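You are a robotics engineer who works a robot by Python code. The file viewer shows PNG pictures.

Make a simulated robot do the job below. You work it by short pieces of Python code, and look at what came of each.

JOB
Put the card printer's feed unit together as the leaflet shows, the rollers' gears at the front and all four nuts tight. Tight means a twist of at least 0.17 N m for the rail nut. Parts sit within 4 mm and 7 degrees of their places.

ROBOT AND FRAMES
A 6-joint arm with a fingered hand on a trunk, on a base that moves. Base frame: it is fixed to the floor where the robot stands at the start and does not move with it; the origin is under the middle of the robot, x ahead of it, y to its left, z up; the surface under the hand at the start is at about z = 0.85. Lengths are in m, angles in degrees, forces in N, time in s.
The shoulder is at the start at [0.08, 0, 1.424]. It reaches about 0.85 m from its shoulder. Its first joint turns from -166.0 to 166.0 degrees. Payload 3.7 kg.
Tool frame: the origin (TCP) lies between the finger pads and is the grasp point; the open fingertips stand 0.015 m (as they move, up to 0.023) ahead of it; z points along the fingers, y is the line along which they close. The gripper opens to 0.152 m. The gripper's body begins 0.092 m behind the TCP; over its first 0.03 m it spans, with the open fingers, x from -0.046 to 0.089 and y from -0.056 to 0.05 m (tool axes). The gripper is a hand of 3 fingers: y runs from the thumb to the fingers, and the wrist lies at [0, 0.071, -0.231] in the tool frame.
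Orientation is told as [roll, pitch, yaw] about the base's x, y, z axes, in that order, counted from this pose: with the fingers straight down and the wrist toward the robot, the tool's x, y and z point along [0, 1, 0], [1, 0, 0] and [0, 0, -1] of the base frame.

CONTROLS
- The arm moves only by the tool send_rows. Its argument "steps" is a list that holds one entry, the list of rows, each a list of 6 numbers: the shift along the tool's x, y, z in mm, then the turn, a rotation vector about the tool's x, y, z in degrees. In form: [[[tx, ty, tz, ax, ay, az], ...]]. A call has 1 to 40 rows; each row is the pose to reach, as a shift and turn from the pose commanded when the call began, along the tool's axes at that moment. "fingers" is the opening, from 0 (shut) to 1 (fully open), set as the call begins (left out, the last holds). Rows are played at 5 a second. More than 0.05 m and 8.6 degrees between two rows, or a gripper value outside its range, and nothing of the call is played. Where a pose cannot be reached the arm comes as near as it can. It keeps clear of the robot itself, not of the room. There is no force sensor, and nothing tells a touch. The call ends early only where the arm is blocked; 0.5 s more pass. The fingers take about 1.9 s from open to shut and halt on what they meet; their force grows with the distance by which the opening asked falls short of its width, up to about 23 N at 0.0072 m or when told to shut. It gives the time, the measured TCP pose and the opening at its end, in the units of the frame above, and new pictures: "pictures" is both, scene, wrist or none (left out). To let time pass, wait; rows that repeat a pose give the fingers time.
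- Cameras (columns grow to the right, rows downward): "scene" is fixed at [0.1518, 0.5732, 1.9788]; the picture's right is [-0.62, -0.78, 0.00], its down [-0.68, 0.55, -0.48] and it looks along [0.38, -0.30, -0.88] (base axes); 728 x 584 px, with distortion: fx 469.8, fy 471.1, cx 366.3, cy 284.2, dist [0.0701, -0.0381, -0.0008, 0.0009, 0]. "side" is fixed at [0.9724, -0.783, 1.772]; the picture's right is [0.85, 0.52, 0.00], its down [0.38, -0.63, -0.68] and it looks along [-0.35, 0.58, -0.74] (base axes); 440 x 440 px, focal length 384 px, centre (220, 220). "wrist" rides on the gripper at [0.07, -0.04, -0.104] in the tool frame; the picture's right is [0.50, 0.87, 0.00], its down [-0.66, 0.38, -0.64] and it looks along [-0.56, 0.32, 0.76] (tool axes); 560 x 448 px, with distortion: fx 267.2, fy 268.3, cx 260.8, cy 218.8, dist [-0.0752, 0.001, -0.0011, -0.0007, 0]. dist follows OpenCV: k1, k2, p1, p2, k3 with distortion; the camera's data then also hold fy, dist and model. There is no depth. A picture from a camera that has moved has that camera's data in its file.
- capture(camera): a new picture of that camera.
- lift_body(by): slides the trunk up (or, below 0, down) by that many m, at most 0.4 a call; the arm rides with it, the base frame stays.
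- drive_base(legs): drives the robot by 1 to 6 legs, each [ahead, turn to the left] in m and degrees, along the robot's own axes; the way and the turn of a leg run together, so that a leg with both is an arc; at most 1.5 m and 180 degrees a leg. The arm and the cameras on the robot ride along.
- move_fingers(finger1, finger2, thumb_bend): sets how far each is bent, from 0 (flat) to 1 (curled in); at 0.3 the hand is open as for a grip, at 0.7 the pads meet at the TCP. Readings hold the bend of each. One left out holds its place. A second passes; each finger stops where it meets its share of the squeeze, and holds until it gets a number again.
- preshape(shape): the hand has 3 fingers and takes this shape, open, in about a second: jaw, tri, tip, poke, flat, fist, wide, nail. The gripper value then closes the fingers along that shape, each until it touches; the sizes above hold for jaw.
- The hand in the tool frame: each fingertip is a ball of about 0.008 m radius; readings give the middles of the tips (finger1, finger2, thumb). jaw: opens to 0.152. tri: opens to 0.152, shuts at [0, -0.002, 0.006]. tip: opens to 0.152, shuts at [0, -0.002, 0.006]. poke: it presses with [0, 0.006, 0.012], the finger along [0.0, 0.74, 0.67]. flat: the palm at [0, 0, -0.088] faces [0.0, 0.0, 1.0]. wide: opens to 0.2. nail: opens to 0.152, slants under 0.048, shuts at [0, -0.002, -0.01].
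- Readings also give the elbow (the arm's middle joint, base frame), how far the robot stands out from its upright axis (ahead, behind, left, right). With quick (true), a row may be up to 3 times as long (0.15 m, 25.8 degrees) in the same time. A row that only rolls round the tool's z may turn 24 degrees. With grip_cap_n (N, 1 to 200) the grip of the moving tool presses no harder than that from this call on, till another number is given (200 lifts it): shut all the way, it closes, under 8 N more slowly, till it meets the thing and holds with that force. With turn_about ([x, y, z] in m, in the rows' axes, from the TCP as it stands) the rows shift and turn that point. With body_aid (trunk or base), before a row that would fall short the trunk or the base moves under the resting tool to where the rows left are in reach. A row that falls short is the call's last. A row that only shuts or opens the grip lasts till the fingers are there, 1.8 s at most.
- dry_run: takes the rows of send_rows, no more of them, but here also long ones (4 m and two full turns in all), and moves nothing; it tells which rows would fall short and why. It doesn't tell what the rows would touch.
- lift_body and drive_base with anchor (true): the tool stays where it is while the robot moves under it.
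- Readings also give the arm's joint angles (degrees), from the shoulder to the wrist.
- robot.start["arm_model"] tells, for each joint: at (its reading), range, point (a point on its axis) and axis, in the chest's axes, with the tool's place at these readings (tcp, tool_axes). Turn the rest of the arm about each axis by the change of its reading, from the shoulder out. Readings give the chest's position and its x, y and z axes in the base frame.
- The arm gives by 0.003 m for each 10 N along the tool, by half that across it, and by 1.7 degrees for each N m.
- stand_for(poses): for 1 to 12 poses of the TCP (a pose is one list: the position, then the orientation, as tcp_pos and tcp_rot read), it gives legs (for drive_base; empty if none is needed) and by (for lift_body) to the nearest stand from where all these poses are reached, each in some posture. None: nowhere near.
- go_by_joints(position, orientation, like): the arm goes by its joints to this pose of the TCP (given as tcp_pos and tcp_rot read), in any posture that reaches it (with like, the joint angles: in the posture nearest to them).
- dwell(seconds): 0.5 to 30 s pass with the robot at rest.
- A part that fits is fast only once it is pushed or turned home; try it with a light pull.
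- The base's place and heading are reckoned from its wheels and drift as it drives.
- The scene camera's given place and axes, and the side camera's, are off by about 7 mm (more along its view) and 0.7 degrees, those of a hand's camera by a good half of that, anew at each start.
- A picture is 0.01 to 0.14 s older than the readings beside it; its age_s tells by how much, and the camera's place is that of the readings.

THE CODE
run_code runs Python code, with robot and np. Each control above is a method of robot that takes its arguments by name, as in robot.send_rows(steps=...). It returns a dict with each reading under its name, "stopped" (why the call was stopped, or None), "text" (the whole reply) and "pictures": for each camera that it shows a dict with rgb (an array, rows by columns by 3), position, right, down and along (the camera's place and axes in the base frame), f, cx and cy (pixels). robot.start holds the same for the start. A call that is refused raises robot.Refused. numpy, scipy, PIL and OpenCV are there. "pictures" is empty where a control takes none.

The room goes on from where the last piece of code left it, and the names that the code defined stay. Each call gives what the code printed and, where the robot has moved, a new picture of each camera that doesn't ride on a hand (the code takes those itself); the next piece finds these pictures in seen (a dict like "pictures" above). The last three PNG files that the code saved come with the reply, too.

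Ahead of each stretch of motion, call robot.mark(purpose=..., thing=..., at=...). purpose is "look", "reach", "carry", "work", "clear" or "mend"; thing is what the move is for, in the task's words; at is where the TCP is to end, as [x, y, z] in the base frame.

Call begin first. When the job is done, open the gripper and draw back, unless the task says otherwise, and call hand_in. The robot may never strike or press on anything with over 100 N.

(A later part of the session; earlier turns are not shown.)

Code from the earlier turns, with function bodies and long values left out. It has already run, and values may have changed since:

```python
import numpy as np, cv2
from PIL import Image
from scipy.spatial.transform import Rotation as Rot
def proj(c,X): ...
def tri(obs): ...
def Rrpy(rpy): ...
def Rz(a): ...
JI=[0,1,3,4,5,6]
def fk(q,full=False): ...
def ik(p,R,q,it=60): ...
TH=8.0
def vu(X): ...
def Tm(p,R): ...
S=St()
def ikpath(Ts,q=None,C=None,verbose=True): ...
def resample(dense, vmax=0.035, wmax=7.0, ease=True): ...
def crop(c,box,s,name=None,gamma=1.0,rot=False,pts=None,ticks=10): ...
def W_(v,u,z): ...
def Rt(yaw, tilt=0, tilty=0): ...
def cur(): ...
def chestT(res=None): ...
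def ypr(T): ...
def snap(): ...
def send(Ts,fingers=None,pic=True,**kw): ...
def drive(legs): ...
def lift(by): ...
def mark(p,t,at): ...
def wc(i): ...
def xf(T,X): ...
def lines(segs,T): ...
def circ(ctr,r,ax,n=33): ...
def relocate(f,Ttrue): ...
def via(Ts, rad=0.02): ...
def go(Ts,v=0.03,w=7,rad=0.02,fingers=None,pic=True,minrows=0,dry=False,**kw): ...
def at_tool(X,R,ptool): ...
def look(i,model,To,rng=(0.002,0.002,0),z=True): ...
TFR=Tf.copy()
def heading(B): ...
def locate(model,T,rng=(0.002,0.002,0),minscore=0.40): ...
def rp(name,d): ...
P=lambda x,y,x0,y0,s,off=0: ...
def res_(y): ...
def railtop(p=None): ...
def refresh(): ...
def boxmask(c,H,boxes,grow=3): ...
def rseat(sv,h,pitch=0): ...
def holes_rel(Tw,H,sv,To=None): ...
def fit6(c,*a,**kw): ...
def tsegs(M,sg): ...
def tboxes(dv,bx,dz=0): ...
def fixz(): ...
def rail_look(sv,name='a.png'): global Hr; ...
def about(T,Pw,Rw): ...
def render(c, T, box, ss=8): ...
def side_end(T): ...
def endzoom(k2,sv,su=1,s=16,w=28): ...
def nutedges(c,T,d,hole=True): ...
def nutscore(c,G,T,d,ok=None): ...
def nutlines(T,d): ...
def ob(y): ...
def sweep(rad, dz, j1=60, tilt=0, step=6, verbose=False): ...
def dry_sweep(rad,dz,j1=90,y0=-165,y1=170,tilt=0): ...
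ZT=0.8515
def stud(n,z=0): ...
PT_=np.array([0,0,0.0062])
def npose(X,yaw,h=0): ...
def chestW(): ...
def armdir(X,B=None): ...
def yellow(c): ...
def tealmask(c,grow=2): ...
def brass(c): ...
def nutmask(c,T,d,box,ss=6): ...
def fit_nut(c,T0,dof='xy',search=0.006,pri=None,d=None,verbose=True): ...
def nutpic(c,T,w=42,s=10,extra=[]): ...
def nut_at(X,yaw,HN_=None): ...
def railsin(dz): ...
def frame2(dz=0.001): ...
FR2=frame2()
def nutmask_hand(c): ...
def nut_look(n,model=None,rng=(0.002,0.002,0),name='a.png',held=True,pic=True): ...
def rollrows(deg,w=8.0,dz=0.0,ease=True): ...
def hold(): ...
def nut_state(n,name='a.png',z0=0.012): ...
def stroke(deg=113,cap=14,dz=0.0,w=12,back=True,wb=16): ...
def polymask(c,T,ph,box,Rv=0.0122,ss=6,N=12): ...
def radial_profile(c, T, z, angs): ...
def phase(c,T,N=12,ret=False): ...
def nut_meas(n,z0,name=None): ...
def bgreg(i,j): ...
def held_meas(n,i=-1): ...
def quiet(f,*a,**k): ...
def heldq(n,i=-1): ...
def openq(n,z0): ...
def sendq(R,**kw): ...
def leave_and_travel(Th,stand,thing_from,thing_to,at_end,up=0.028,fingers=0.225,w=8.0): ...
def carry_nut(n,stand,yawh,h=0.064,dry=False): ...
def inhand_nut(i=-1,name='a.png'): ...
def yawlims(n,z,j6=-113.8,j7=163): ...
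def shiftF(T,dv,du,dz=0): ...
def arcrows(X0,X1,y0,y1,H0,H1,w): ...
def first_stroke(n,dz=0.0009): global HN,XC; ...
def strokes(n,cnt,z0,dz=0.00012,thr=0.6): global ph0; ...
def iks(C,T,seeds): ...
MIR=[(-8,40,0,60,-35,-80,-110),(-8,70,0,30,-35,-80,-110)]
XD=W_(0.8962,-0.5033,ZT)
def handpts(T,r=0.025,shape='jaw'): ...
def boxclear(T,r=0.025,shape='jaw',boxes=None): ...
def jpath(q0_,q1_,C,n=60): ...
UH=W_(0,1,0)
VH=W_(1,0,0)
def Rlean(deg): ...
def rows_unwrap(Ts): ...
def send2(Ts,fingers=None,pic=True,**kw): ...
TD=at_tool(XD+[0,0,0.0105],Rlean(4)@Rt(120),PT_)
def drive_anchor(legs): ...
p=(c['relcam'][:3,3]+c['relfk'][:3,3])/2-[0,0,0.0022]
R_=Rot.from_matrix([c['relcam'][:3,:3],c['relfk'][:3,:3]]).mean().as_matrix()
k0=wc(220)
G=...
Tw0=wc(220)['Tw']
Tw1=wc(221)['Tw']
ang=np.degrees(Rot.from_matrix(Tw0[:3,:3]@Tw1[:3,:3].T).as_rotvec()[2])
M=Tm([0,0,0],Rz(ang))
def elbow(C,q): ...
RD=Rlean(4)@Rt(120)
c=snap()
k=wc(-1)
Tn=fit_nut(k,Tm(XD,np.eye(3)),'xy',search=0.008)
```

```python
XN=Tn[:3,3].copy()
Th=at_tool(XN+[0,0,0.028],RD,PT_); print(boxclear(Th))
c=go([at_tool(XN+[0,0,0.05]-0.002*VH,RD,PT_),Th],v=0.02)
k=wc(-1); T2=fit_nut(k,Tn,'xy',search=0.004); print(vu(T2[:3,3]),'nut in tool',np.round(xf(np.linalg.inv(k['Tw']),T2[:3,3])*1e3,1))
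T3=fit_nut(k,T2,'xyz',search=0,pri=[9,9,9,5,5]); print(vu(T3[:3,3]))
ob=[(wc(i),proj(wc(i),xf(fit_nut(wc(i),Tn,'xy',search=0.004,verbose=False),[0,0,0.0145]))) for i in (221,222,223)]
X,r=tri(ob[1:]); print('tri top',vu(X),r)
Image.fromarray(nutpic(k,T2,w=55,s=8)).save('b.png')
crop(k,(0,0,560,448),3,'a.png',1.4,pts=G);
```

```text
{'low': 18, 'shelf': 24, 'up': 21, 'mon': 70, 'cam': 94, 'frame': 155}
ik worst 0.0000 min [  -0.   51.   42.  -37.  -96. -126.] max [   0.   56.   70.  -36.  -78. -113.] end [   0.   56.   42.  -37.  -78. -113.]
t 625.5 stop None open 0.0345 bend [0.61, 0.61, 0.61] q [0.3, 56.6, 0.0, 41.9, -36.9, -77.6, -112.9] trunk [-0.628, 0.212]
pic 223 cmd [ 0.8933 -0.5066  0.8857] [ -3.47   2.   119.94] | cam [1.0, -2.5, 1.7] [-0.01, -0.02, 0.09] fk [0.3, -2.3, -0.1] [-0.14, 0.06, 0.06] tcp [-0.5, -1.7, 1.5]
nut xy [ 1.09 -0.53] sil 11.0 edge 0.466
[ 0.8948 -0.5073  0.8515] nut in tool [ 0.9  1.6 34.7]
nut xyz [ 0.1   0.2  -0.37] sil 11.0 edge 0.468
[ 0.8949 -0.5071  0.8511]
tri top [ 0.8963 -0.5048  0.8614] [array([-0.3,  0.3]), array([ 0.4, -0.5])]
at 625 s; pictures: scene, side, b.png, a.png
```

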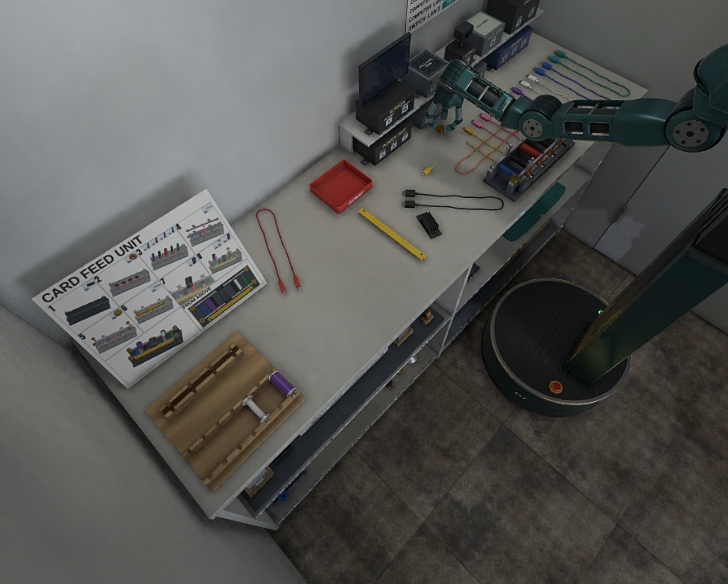

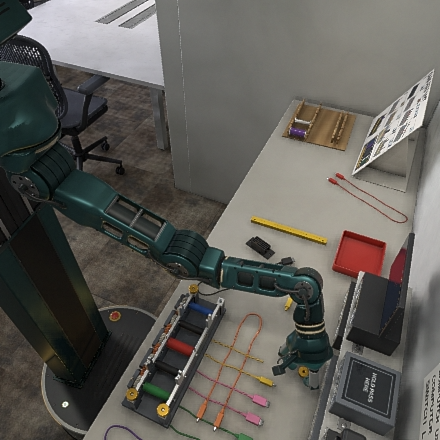

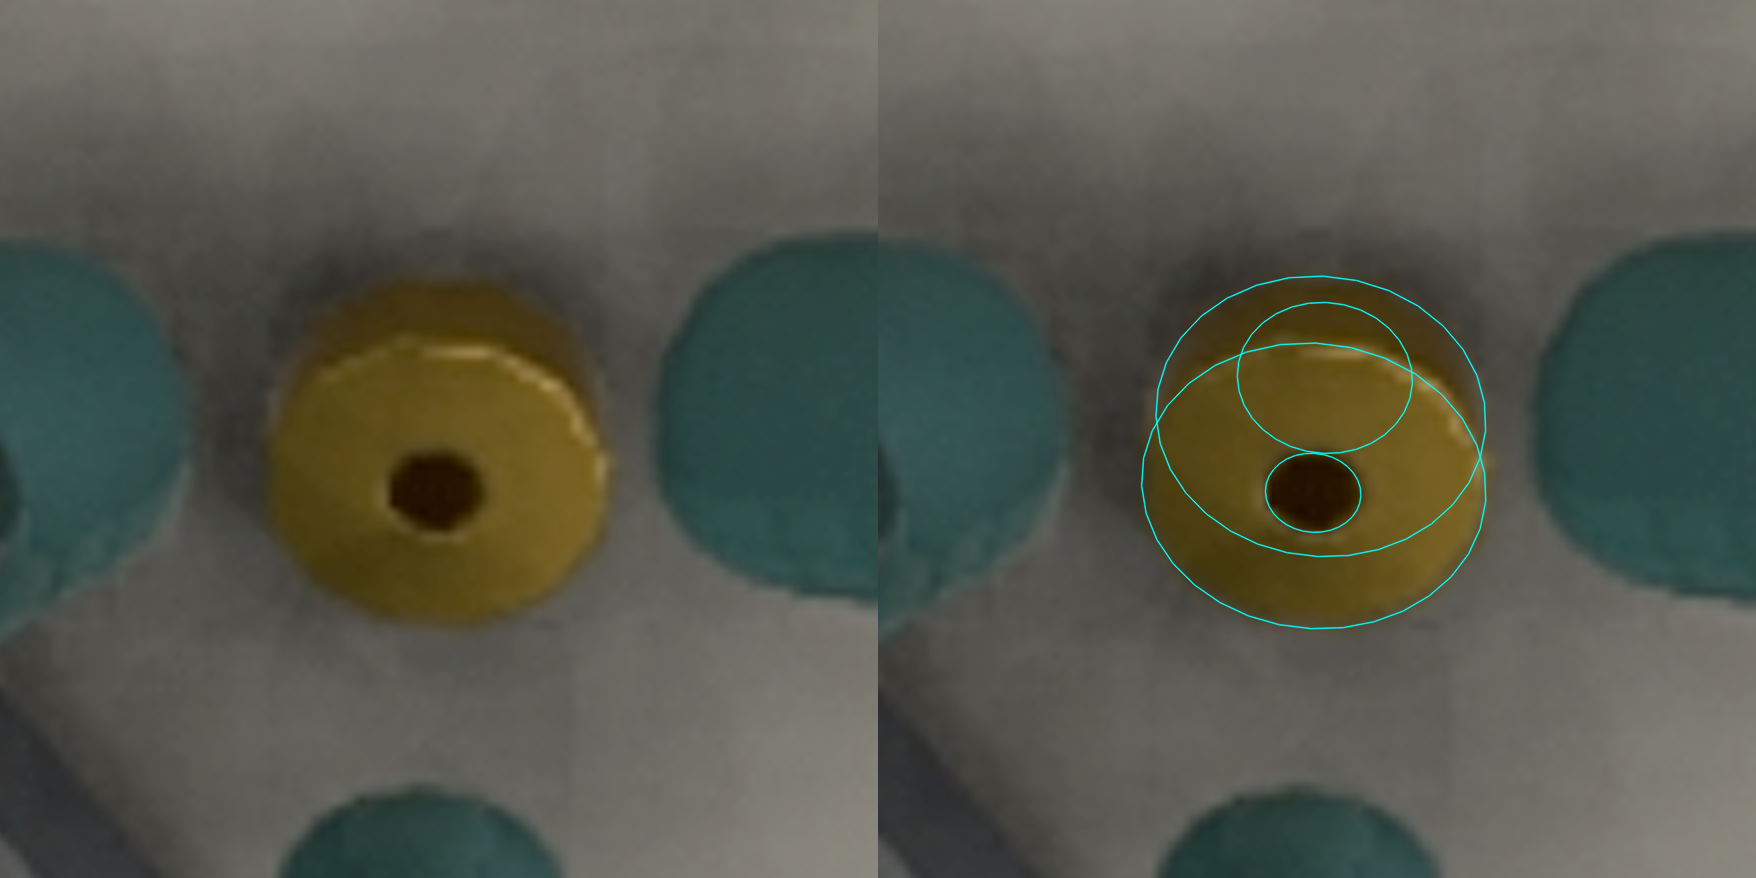

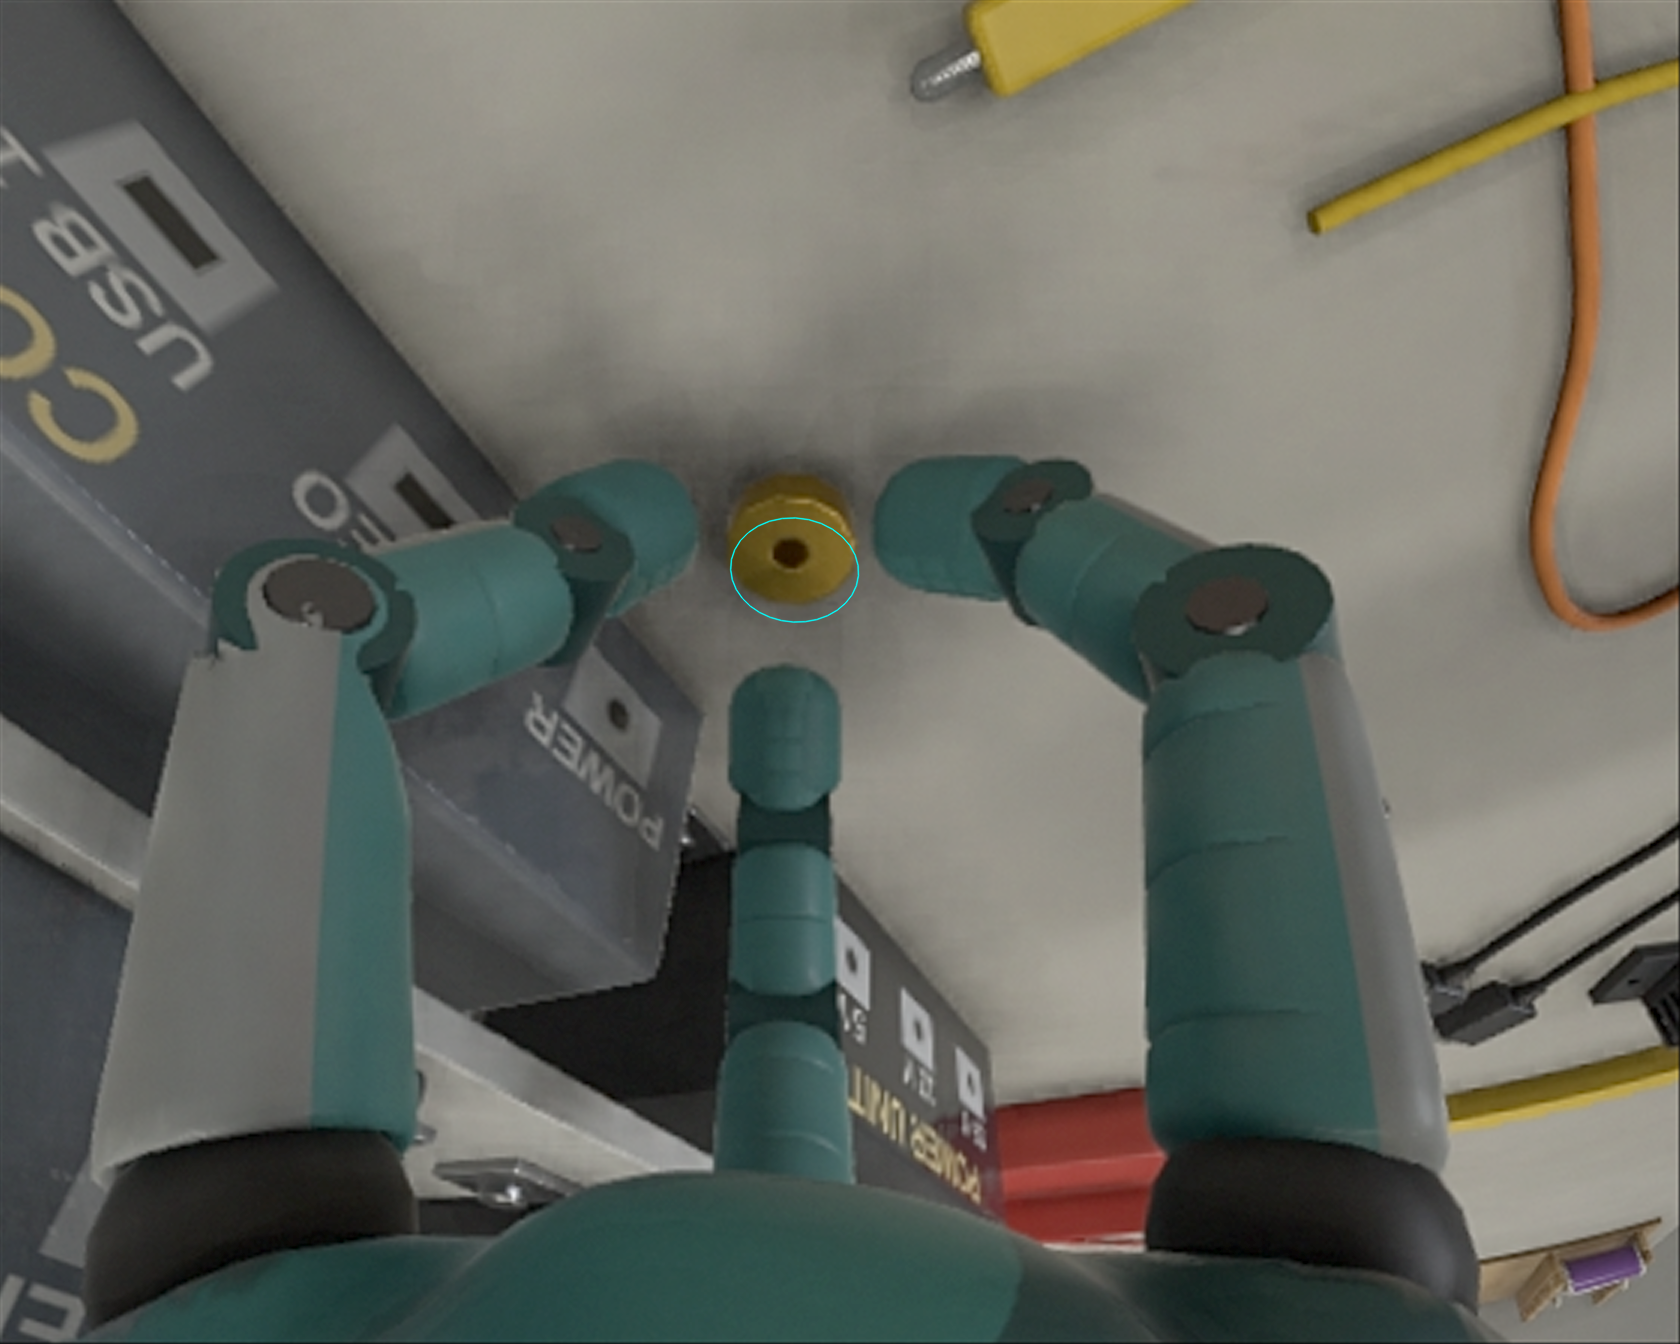

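```python
XN=T2[:3,3].copy(); RD=Rlean(2)@Rt(120)
Tg=at_tool(XN+[0,0,0.0103]+0.0014*UH-0.0003*VH,RD,PT_); print(boxclear(Tg))
c=go([Tg],v=0.008)
k=wc(-1); T2=fit_nut(k,Tn,'xy',search=0.004); print(vu(T2[:3,3]),'nut in tool',np.round(xf(np.linalg.inv(k['Tw']),T2[:3,3])*1e3,1))
T3=fit_nut(k,T2,'xyz',search=0,pri=[9,9,9,5,5]); print(vu(T3[:3,3]),np.round(xf(np.linalg.inv(k['Tw']),T3[:3,3])*1e3,1),S.last['fingertips'])
Image.fromarray(nutpic(k,T2,w=55,s=8)).save('b.png')
```

```text
{'low': 12, 'shelf': 15, 'up': 16, 'mon': 65, 'cam': 93, 'frame': 157}
ik worst 0.0000 min [   0.   57.   29.  -38.  -77. -112.] max [   0.   61.   41.  -37.  -73. -109.] end [   0.   61.   29.  -38.  -73. -109.]
t 626.6 stop None open 0.0345 bend [0.61, 0.61, 0.61] q [0.3, 60.6, 0.0, 29.7, -37.7, -72.4, -108.8] trunk [-0.628, 0.212]
pic 224 cmd [ 0.8943 -0.5059  0.868 ] [ -1.73   1.   119.98] | cam [0.0, -1.9, -0.1] [-0.06, -0.26, 0.19] fk [0.9, -1.9, -0.0] [-0.04, -0.27, 0.08] tcp [1.0, -1.8, 1.2]
nut xy [ 0.61 -1.09] sil 19.2 edge 0.475
[ 0.8942 -0.5078  0.8515] nut in tool [ 1.3 -0.  16.4]
nut xyz [-0.26 -0.52  0.82] sil 17.1 edge 0.474
[ 0.8939 -0.5083  0.8523] [ 1.8 -0.3 15.6] [[0.0222, 0.0129, 0.0053], [-0.0213, 0.0132, 0.0058], [0.0002, -0.0254, 0.0058]]
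at 627 s; pictures: scene, side, b.png
```

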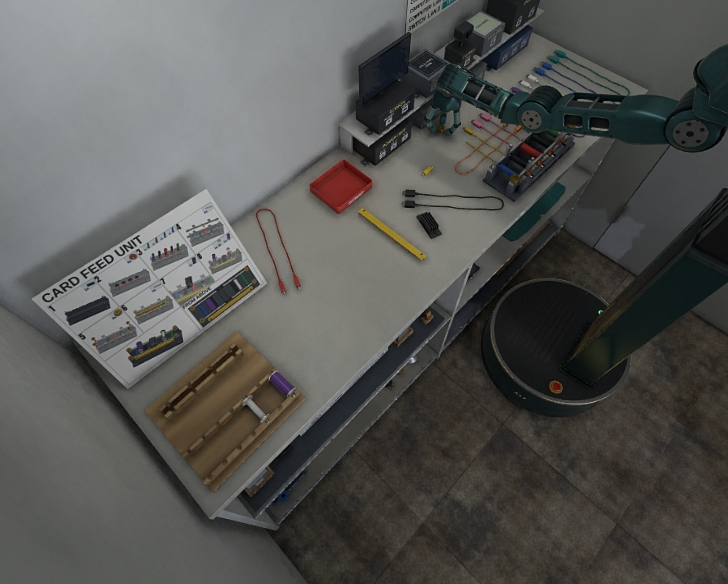

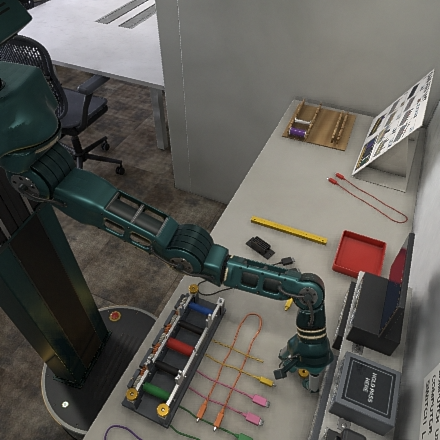

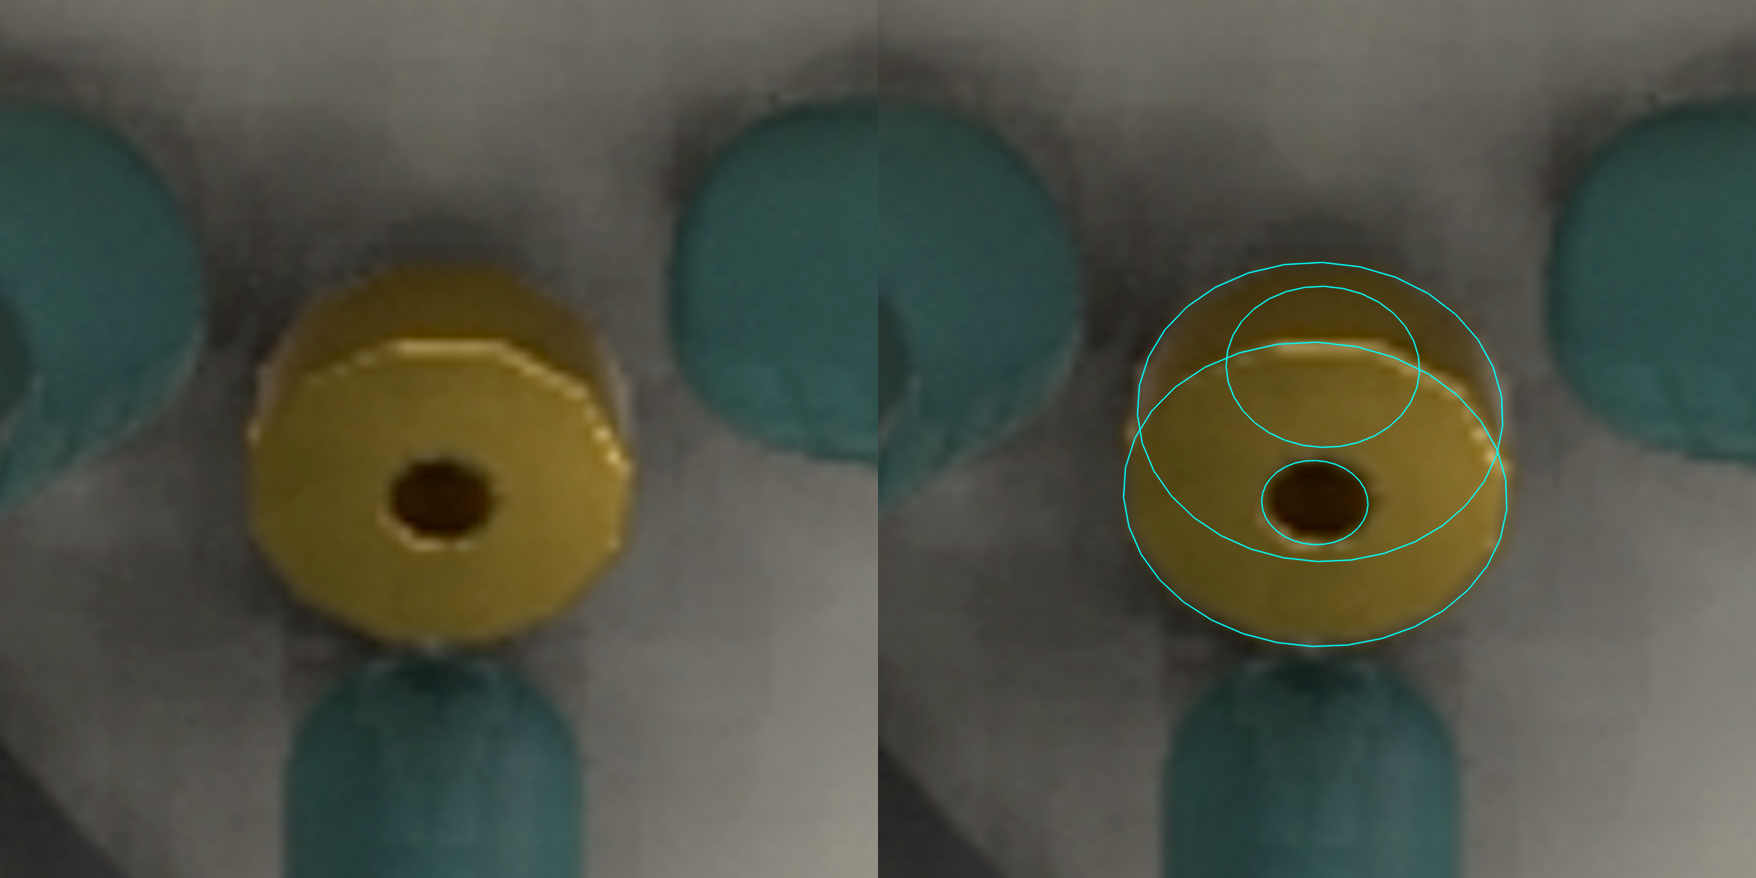

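```python
T1=cur(); T1[:3,3]+=[0,0,0.02]-0.003*VH
T2_=at_tool(W_(0.83,-0.485,0.905),Rt(120),PT_)
mark('carry','rail nut',nut_at(stud('BL',0.013),150)[:3,3])
R=hold()+resample(via([T1,T2_],0.012),0.02,7); ikpath(R); print([boxclear(T) for T in R[::3]])
c=send(R,fingers=0,grip_cap_n=9); Hn=inhand_nut(); print(S.last['fingertips'])
```

```text
ik worst 0.0000 min [  -3.   47.   29.  -38.  -97. -123.] max [   0.   61.   69.  -36.  -73. -109.] end [  -3.   47.   69.  -37.  -97. -123.]
[{'low': 12, 'shelf': 15, 'up': 16, 'mon': 65, 'cam': 93, 'frame': 157}, {'low': 43, 'shelf': 46, 'up': 40, 'mon': 84, 'cam': 110, 'frame': 132}, {'low': 83, 'shelf': 84, 'up': 77, 'mon': 117, 'cam': 137, 'frame': 95}]
t 629.2 stop None open 0.0213 bend [0.65, 0.65, 0.64] q [-2.6, 46.6, 0.0, 69.4, -36.8, -96.2, -123.3] trunk [-0.628, 0.212]
pic 225 cmd [ 0.83   -0.485   0.9112] [  0.   0. 120.] | cam [1.4, -1.1, 1.8] [-0.11, -0.32, 0.13] fk [1.2, -1.3, 0.4] [-0.17, -0.32, 0.19] tcp [0.8, -1.1, 2.4]
nut xyzab [ 1.33  0.19 -0.88 -0.94  0.97] sil 5.0 edge 0.611
in hand [ 1.17 -0.04 17.18] axis [ 1.  -0.9]
[[0.0156, 0.0092, 0.0058], [-0.0158, 0.0094, 0.0057], [-0.0005, -0.0175, 0.0051]]
at 629 s; pictures: scene, side, a.png
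```

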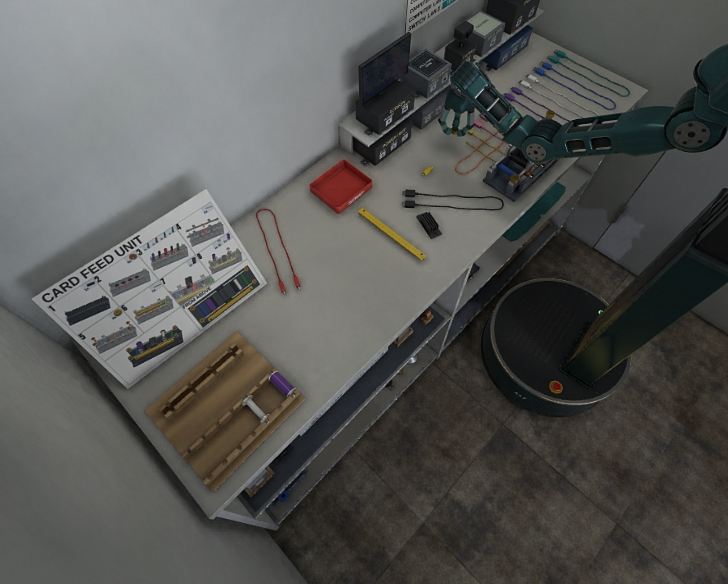

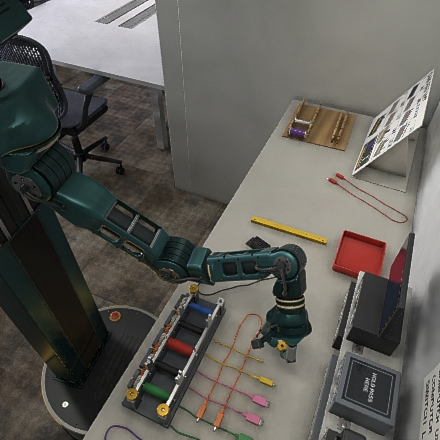

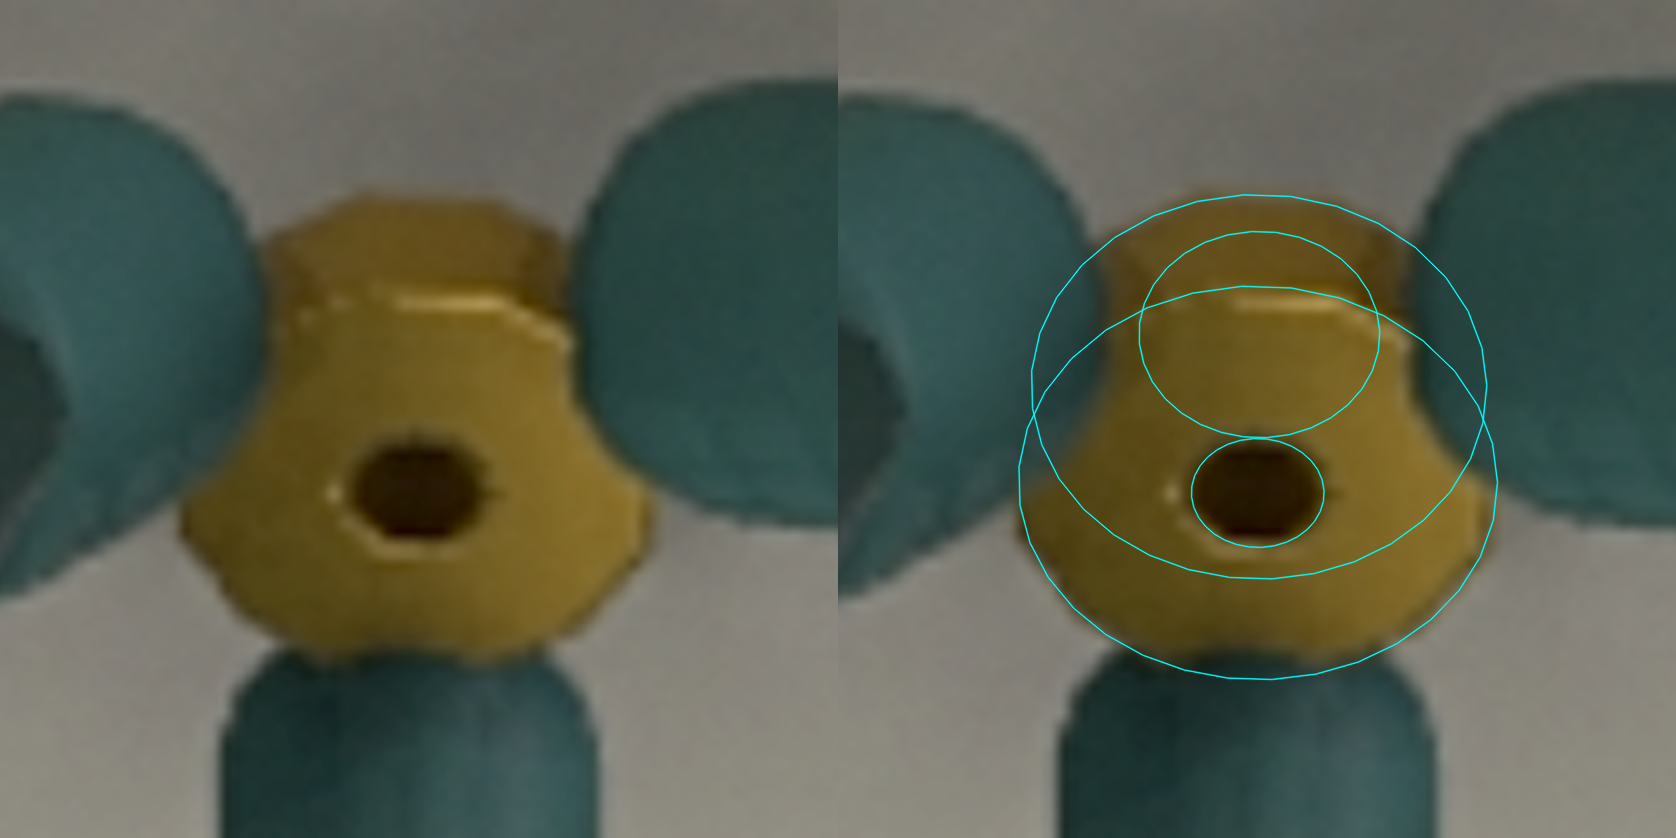

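```python
HN=np.array([0.0012,0.0,0.017])
lift(0.21); c=snap(); nutmask_hand(c)
k,f=look(-1,FR2,TFR,(0.008,0.008,0.6))
crop(k,(280,0,560,224),5,'a.png',1.4,pts=lines(FR2[0],f.T));
print(armdir(stud('BL')),S.zc)
```

```text
t 632.2 stop None open 0.0217 bend [0.65, 0.65, 0.64] q [-2.5, 46.8, 0.0, 69.5, -36.9, -96.6, -123.6] trunk [-0.838, 0.002]
pic 226 cmd [ 0.83   -0.485   1.1212] [  0.   0. 120.] | cam [2.1, -2.6, 0.5] [-0.07, -0.16, 0.13] fk [0.6, -2.5, 2.6] [-0.24, -0.12, 0.06] tcp [0.8, -2.1, -0.4]
fit 0.506 median 0.288 dv,du mm [ 3.7 -4.2] yaw -0.13 dz [6.5] n [204]
(9.205771938509935, 0.37817078152601896) 1.4775
at 632 s; pictures: scene, side, a.png
```

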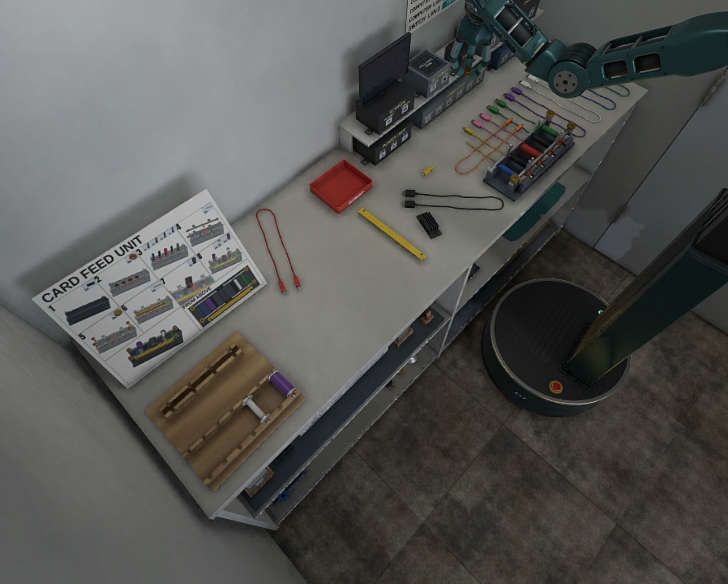

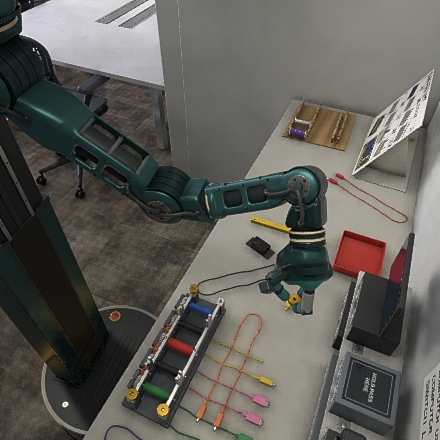

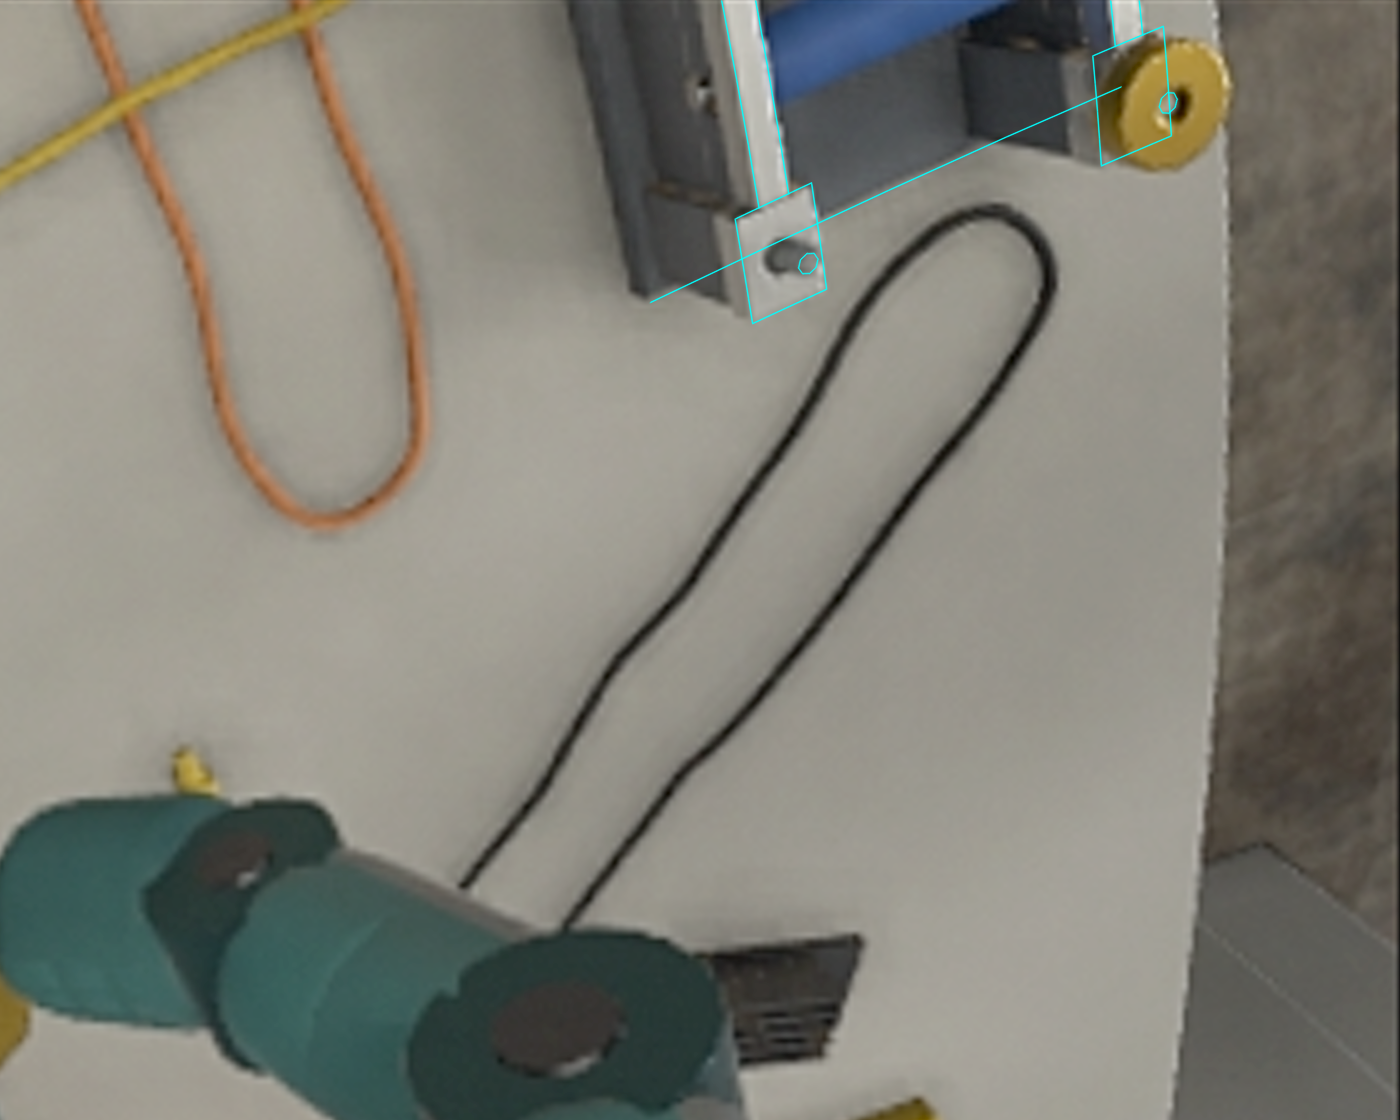

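```python
k,f=look(-1,FR2,TFR,(0.008,0.008,0.3),z=False); print(vu(xf(f.T,[0.038,0.145,0]))-vu(stud('BL')))
for zn in (0.0085,0.010,0.0115):
    zt=stud('BL',zn)[2]+0.0163-1.4775; out=[]
    for rad in np.arange(0.438,0.452,0.002):
        P_=np.array([0.08+rad,0,zt]); q,e=ik(P_,Rrpy([0,0,100]),[-10,30,0,70,-35,-90,-110],300); Q=[];E=0
        for y in np.arange(100,-1,-5):
            q,e=ik(P_,Rrpy([0,0,y]),q,200); Q.append(q[JI]); E=max(E,e)
        Q=np.array(Q); out.append((round(rad,3),round(Q[:,2].min()),round(Q[:,4].min(),1)) if E<2e-4 else (round(rad,3),'x'))
    print(zn,[tuple(float(x) if x!='x' else x for x in o) for o in out])
```

```text
fit 0.476 median 0.291 dv,du mm [ 0.5 -1.8] yaw 0.05 dz [] n [204]
[ 0.0004 -0.0018  0.    ]
0.0085 [(0.438, 30.0, -114.9), (0.44, 27.0, -113.9), (0.442, 24.0, -112.9), (0.444, 20.0, -112.0), (0.446, 'x'), (0.448, 'x'), (0.45, 'x'), (0.452, 'x')]
0.01 [(0.438, 'x'), (0.44, 29.0, -114.5), (0.442, 26.0, -113.6), (0.444, 22.0, -112.6), (0.446, 15.0, -111.6), (0.448, 'x'), (0.45, 'x'), (0.452, 'x')]
0.0115 [(0.438, 'x'), (0.44, 'x'), (0.442, 27.0, -114.2), (0.444, 24.0, -113.2), (0.446, 19.0, -112.2), (0.448, 'x'), (0.45, 'x'), (0.452, 'x')]
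at 632 s; pictures: none, as the robot has not moved
```

```python
relocate(f,TFR)
from scipy.optimize import brentq
L=brentq(lambda d:armdir(stud('BL'),S.B@Tm([-d,0,0],np.eye(3)))[1]-0.444,0,0.2); print(L)
drive([[-L,0]]); ad,rd=armdir(stud('BL')); print(ad,rd)
Th=nut_at(stud('BL',0.06),ad+150)
c=go([Th],v=0.03,w=7); nutmask_hand(c)
k,f=locate(FR2,TFR,(0.008,0.008,0.8)); print(armdir(stud('BL')))
crop(k,(0,0,560,448),2.5,'a.png',1.5,pts=lines(FR2[0],f.T));
```

```text
base [ 0.196  -0.4976  0.    ] 4.86 object seen higher by mm 0.0
0.06573559631566758
t 633.9 stop None open 0.0212 bend [0.65, 0.65, 0.64] q [-2.5, 46.9, 0.0, 69.4, -36.9, -96.7, -123.6] trunk [-0.836, 0.004]
base [ 0.13   -0.5041  0.    ] 4.82 [0.1943, -0.4455, 17.0]
8.405254095332271 0.4446762979966438
ik worst 0.0000 min [  -9.   16.   72.  -36.  -96. -146.] max [  -3.   44.   93.  -23.  -76. -125.] end [  -9.   16.   93.  -23.  -76. -146.]
t 636.7 stop None open 0.0212 bend [0.65, 0.65, 0.64] q [-8.8, 15.9, 0.0, 93.3, -22.6, -75.8, -146.0] trunk [-0.836, 0.004]
pic 227 cmd [ 0.65   -0.4312  0.9792] [  0.     0.   158.41] | cam [2.4, -1.6, -0.4] [-0.12, -0.03, 0.18] fk [0.6, -1.8, 2.3] [-0.21, -0.05, 0.12] tcp [0.4, -0.8, 1.3]
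fit 0.536 median 0.26 dv,du mm [-1.4 -0.5] yaw -0.44 dz [1.7] n [432]
base [ 0.1316 -0.5073  0.    ] 5.27 object seen higher by mm 1.7
sync shift mm [ 1.  -1.1 -1.1] [-0.17 -0.04  0.15]
(8.767771819900696, 0.443482412278097)
at 637 s; pictures: scene, side, a.png
```

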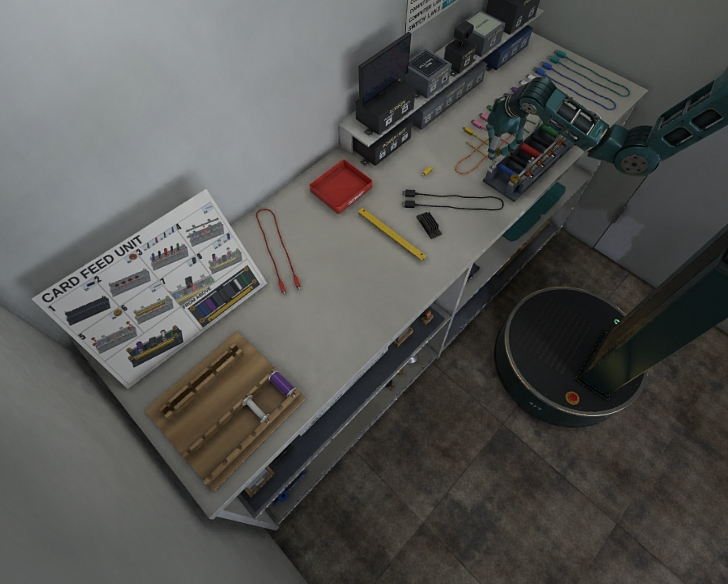

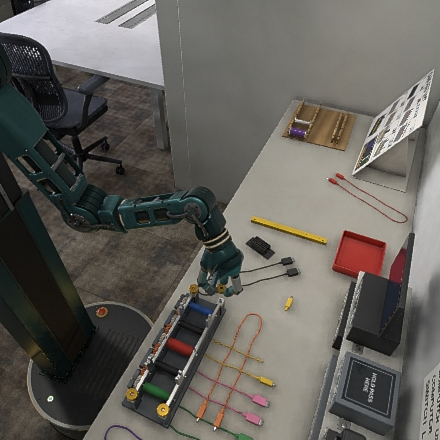

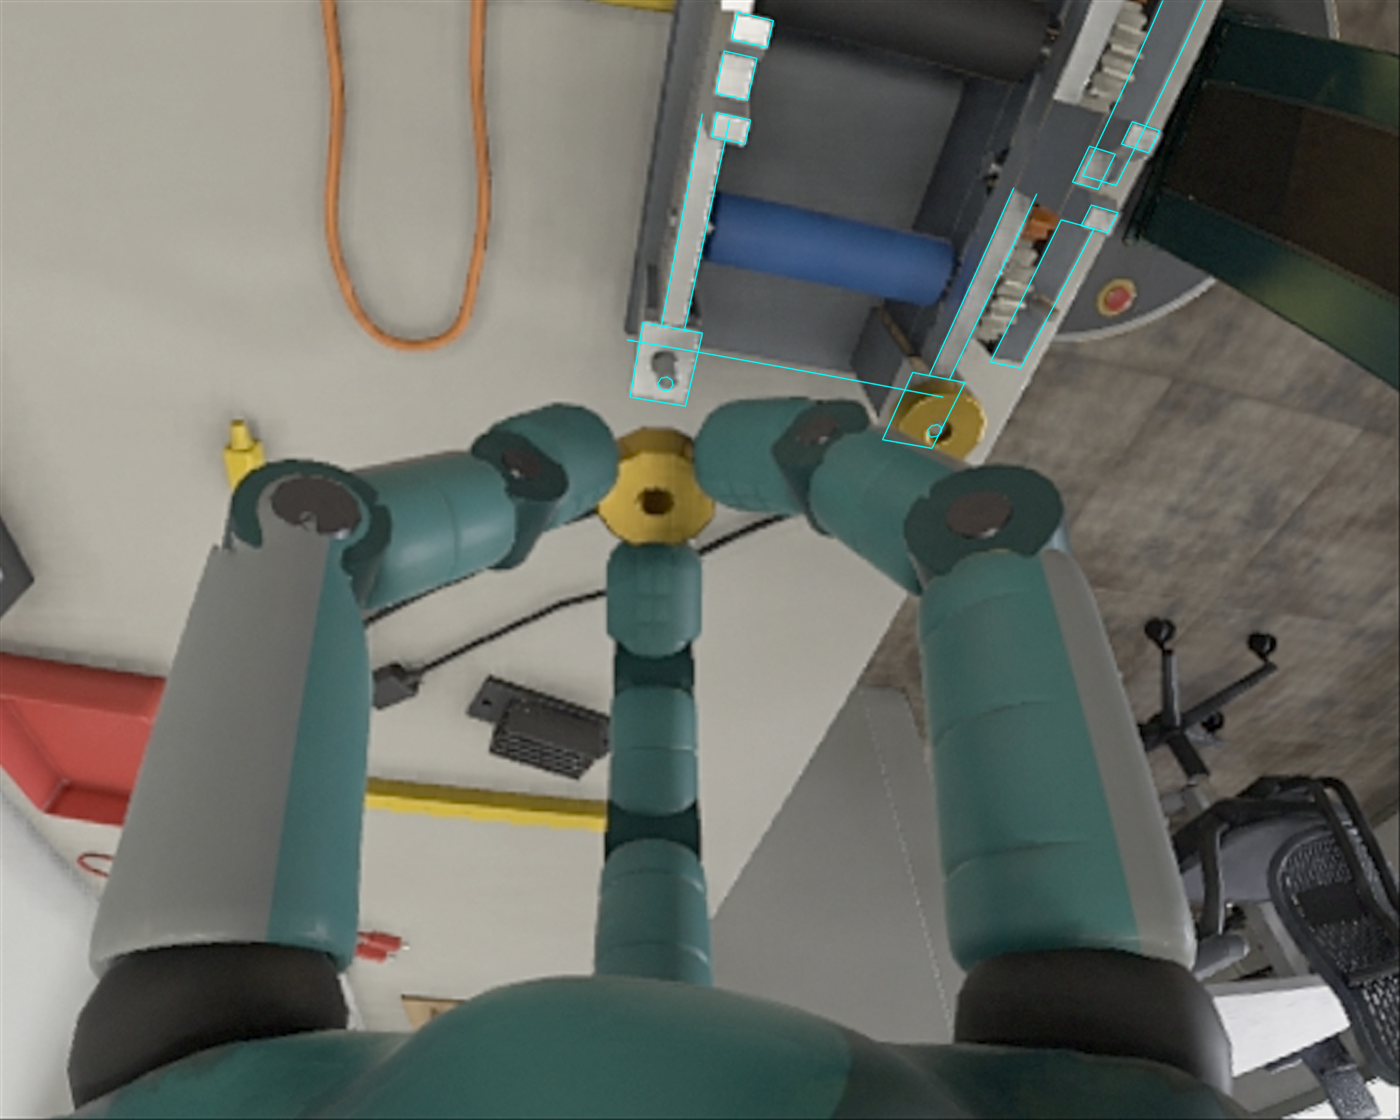

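```python
ad=armdir(stud('BL'))[0]; Y0=ad+166
c=go([nut_at(stud('BL',0.0255),Y0)],v=0.018,w=7)
k,f,e=nut_look('BL')
```

```text
ik worst 0.0000 min [  -8.   13.   89.  -21.  -73. -162.] max [  -6.   15.   92.  -12.  -64. -148.] end [  -6.   13.   89.  -12.  -64. -162.]
t 638.0 stop None open 0.0211 bend [0.65, 0.65, 0.64] q [-6.4, 13.2, 0.0, 90.0, -12.1, -64.9, -161.6] trunk [-0.836, 0.004]
pic 228 cmd [ 0.6497 -0.4312  0.9447] [   0.      0.   -185.23] | cam [-1.0, 2.0, 1.4] [-0.02, 0.05, -0.16] fk [-0.6, 0.3, 3.8] [-0.06, -0.07, -0.18] tcp [0.2, 0.9, 1.2]
fit 0.584 median 0.303 dv,du mm [0.4 0. ] yaw 0.1 dz [2.] n [347]
grip axis rel stud [-0.9  0.6 25.3]
at 638 s; pictures: scene, side, a.png
```

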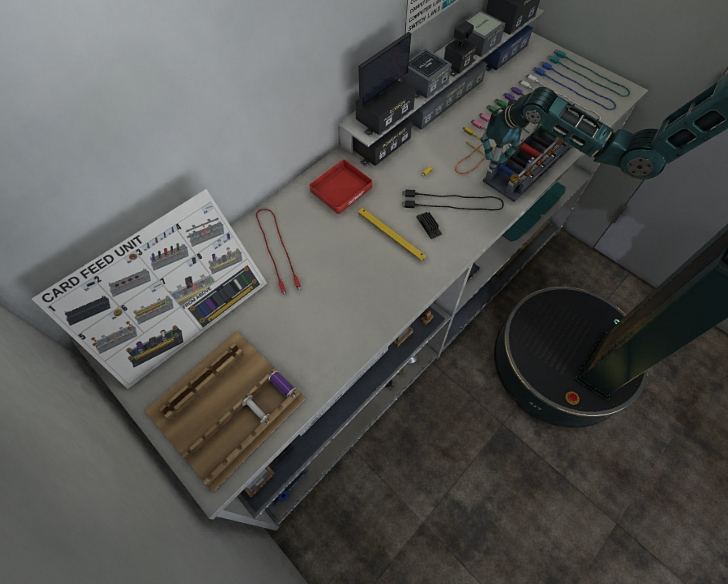

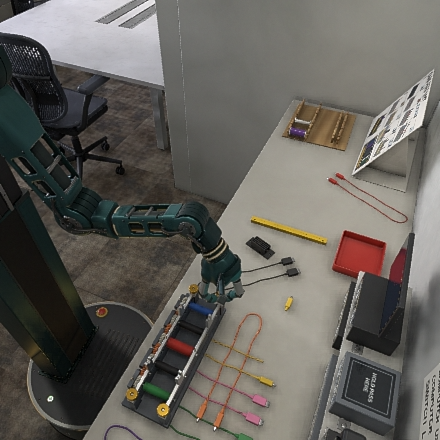

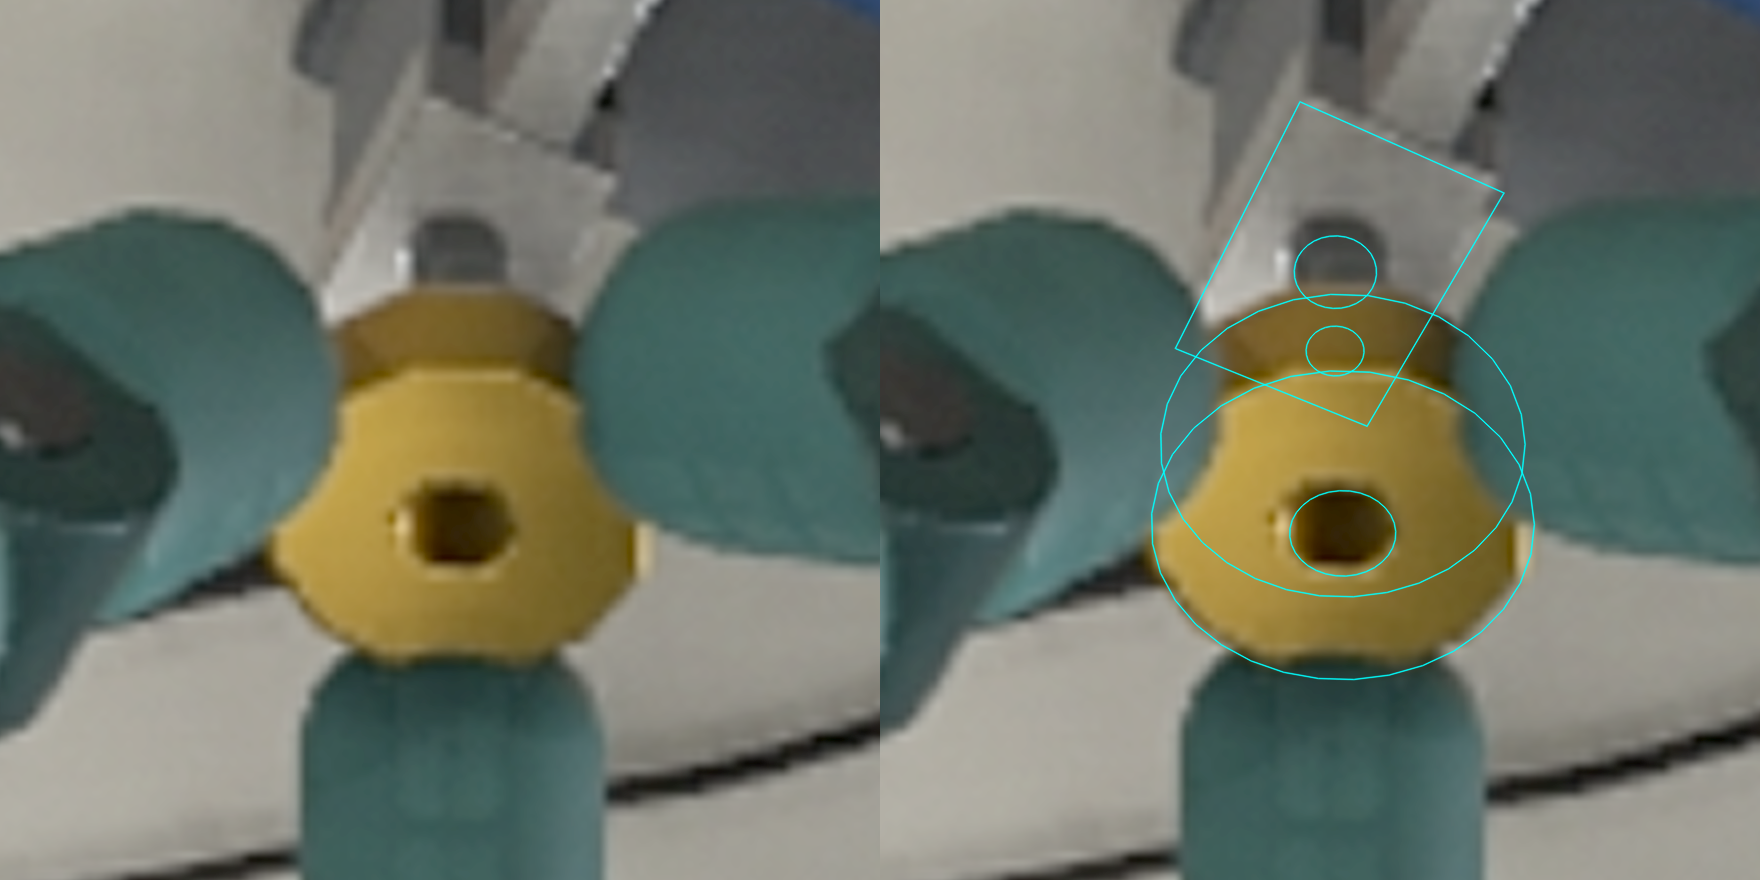

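```python
T1=shiftF(cur(),0.0006,-0.0003,-0.002); T2=shiftF(cur(),0.0006,-0.0003,-0.009)
c=go([T1,T2],v=0.003,rad=0.001)
k,f,e=nut_look('BL'); print(S.last['fingertips'])
XC=xf(cur(),HN); XC[2]-=0.0046; Y1=ad-166
for dz in (0,0.001,0.0025):
    R=[nut_at(XC-[0,0,dz],y,HN) for y in np.linspace(Y0,Y1,39)]; ikpath(R); print(robot.dry_run(steps=[rows_unwrap(R)])['text'].split('\n')[0])
```

```text
ik worst 0.0000 min [  -6.   13.   87.  -12.  -64. -162.] max [  -6.   13.   89.  -12.  -62. -161.] end [  -6.   13.   87.  -12.  -62. -161.]
t 639.5 stop None open 0.0204 bend [0.65, 0.65, 0.65] q [-6.2, 13.2, 0.0, 88.2, -12.3, -63.1, -161.3] trunk [-0.836, 0.004]
pic 229 cmd [ 0.6503 -0.4315  0.9357] [   0.      0.   -185.23] | cam [0.5, 0.1, 2.5] [-0.03, -0.11, -0.21] fk [-0.3, -1.0, 4.6] [-0.15, -0.1, -0.28] tcp [0.3, 0.2, 2.7]
fit 0.587 median 0.275 dv,du mm [ 0.7 -0.2] yaw 0.19 dz [1.9] n [331]
grip axis rel stud [ 0.3 -0.6 16.9]
[[0.0156, 0.0092, 0.0058], [-0.0158, 0.0087, 0.0061], [0.0002, -0.0167, 0.0062]]
ik worst 0.0000 min [ -13.   13.   25.  -40. -114. -161.] max [  6.  48.  86.  40. -61. 161.] end [ -1.  13.  86.  12. -61. 161.]
every row is in reach
ik worst 0.0000 min [ -13.   13.   24.  -40. -114. -161.] max [  6.  48.  86.  40. -61. 161.] end [ -1.  13.  86.  12. -61. 161.]
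every row is in reach
ik worst 0.0000 min [ -13.   13.   22.  -40. -113. -161.] max [  6.  49.  86.  40. -61. 161.] end [ -1.  13.  86.  12. -61. 161.]
every row is in reach
at 640 s; pictures: scene, side, a.png
```

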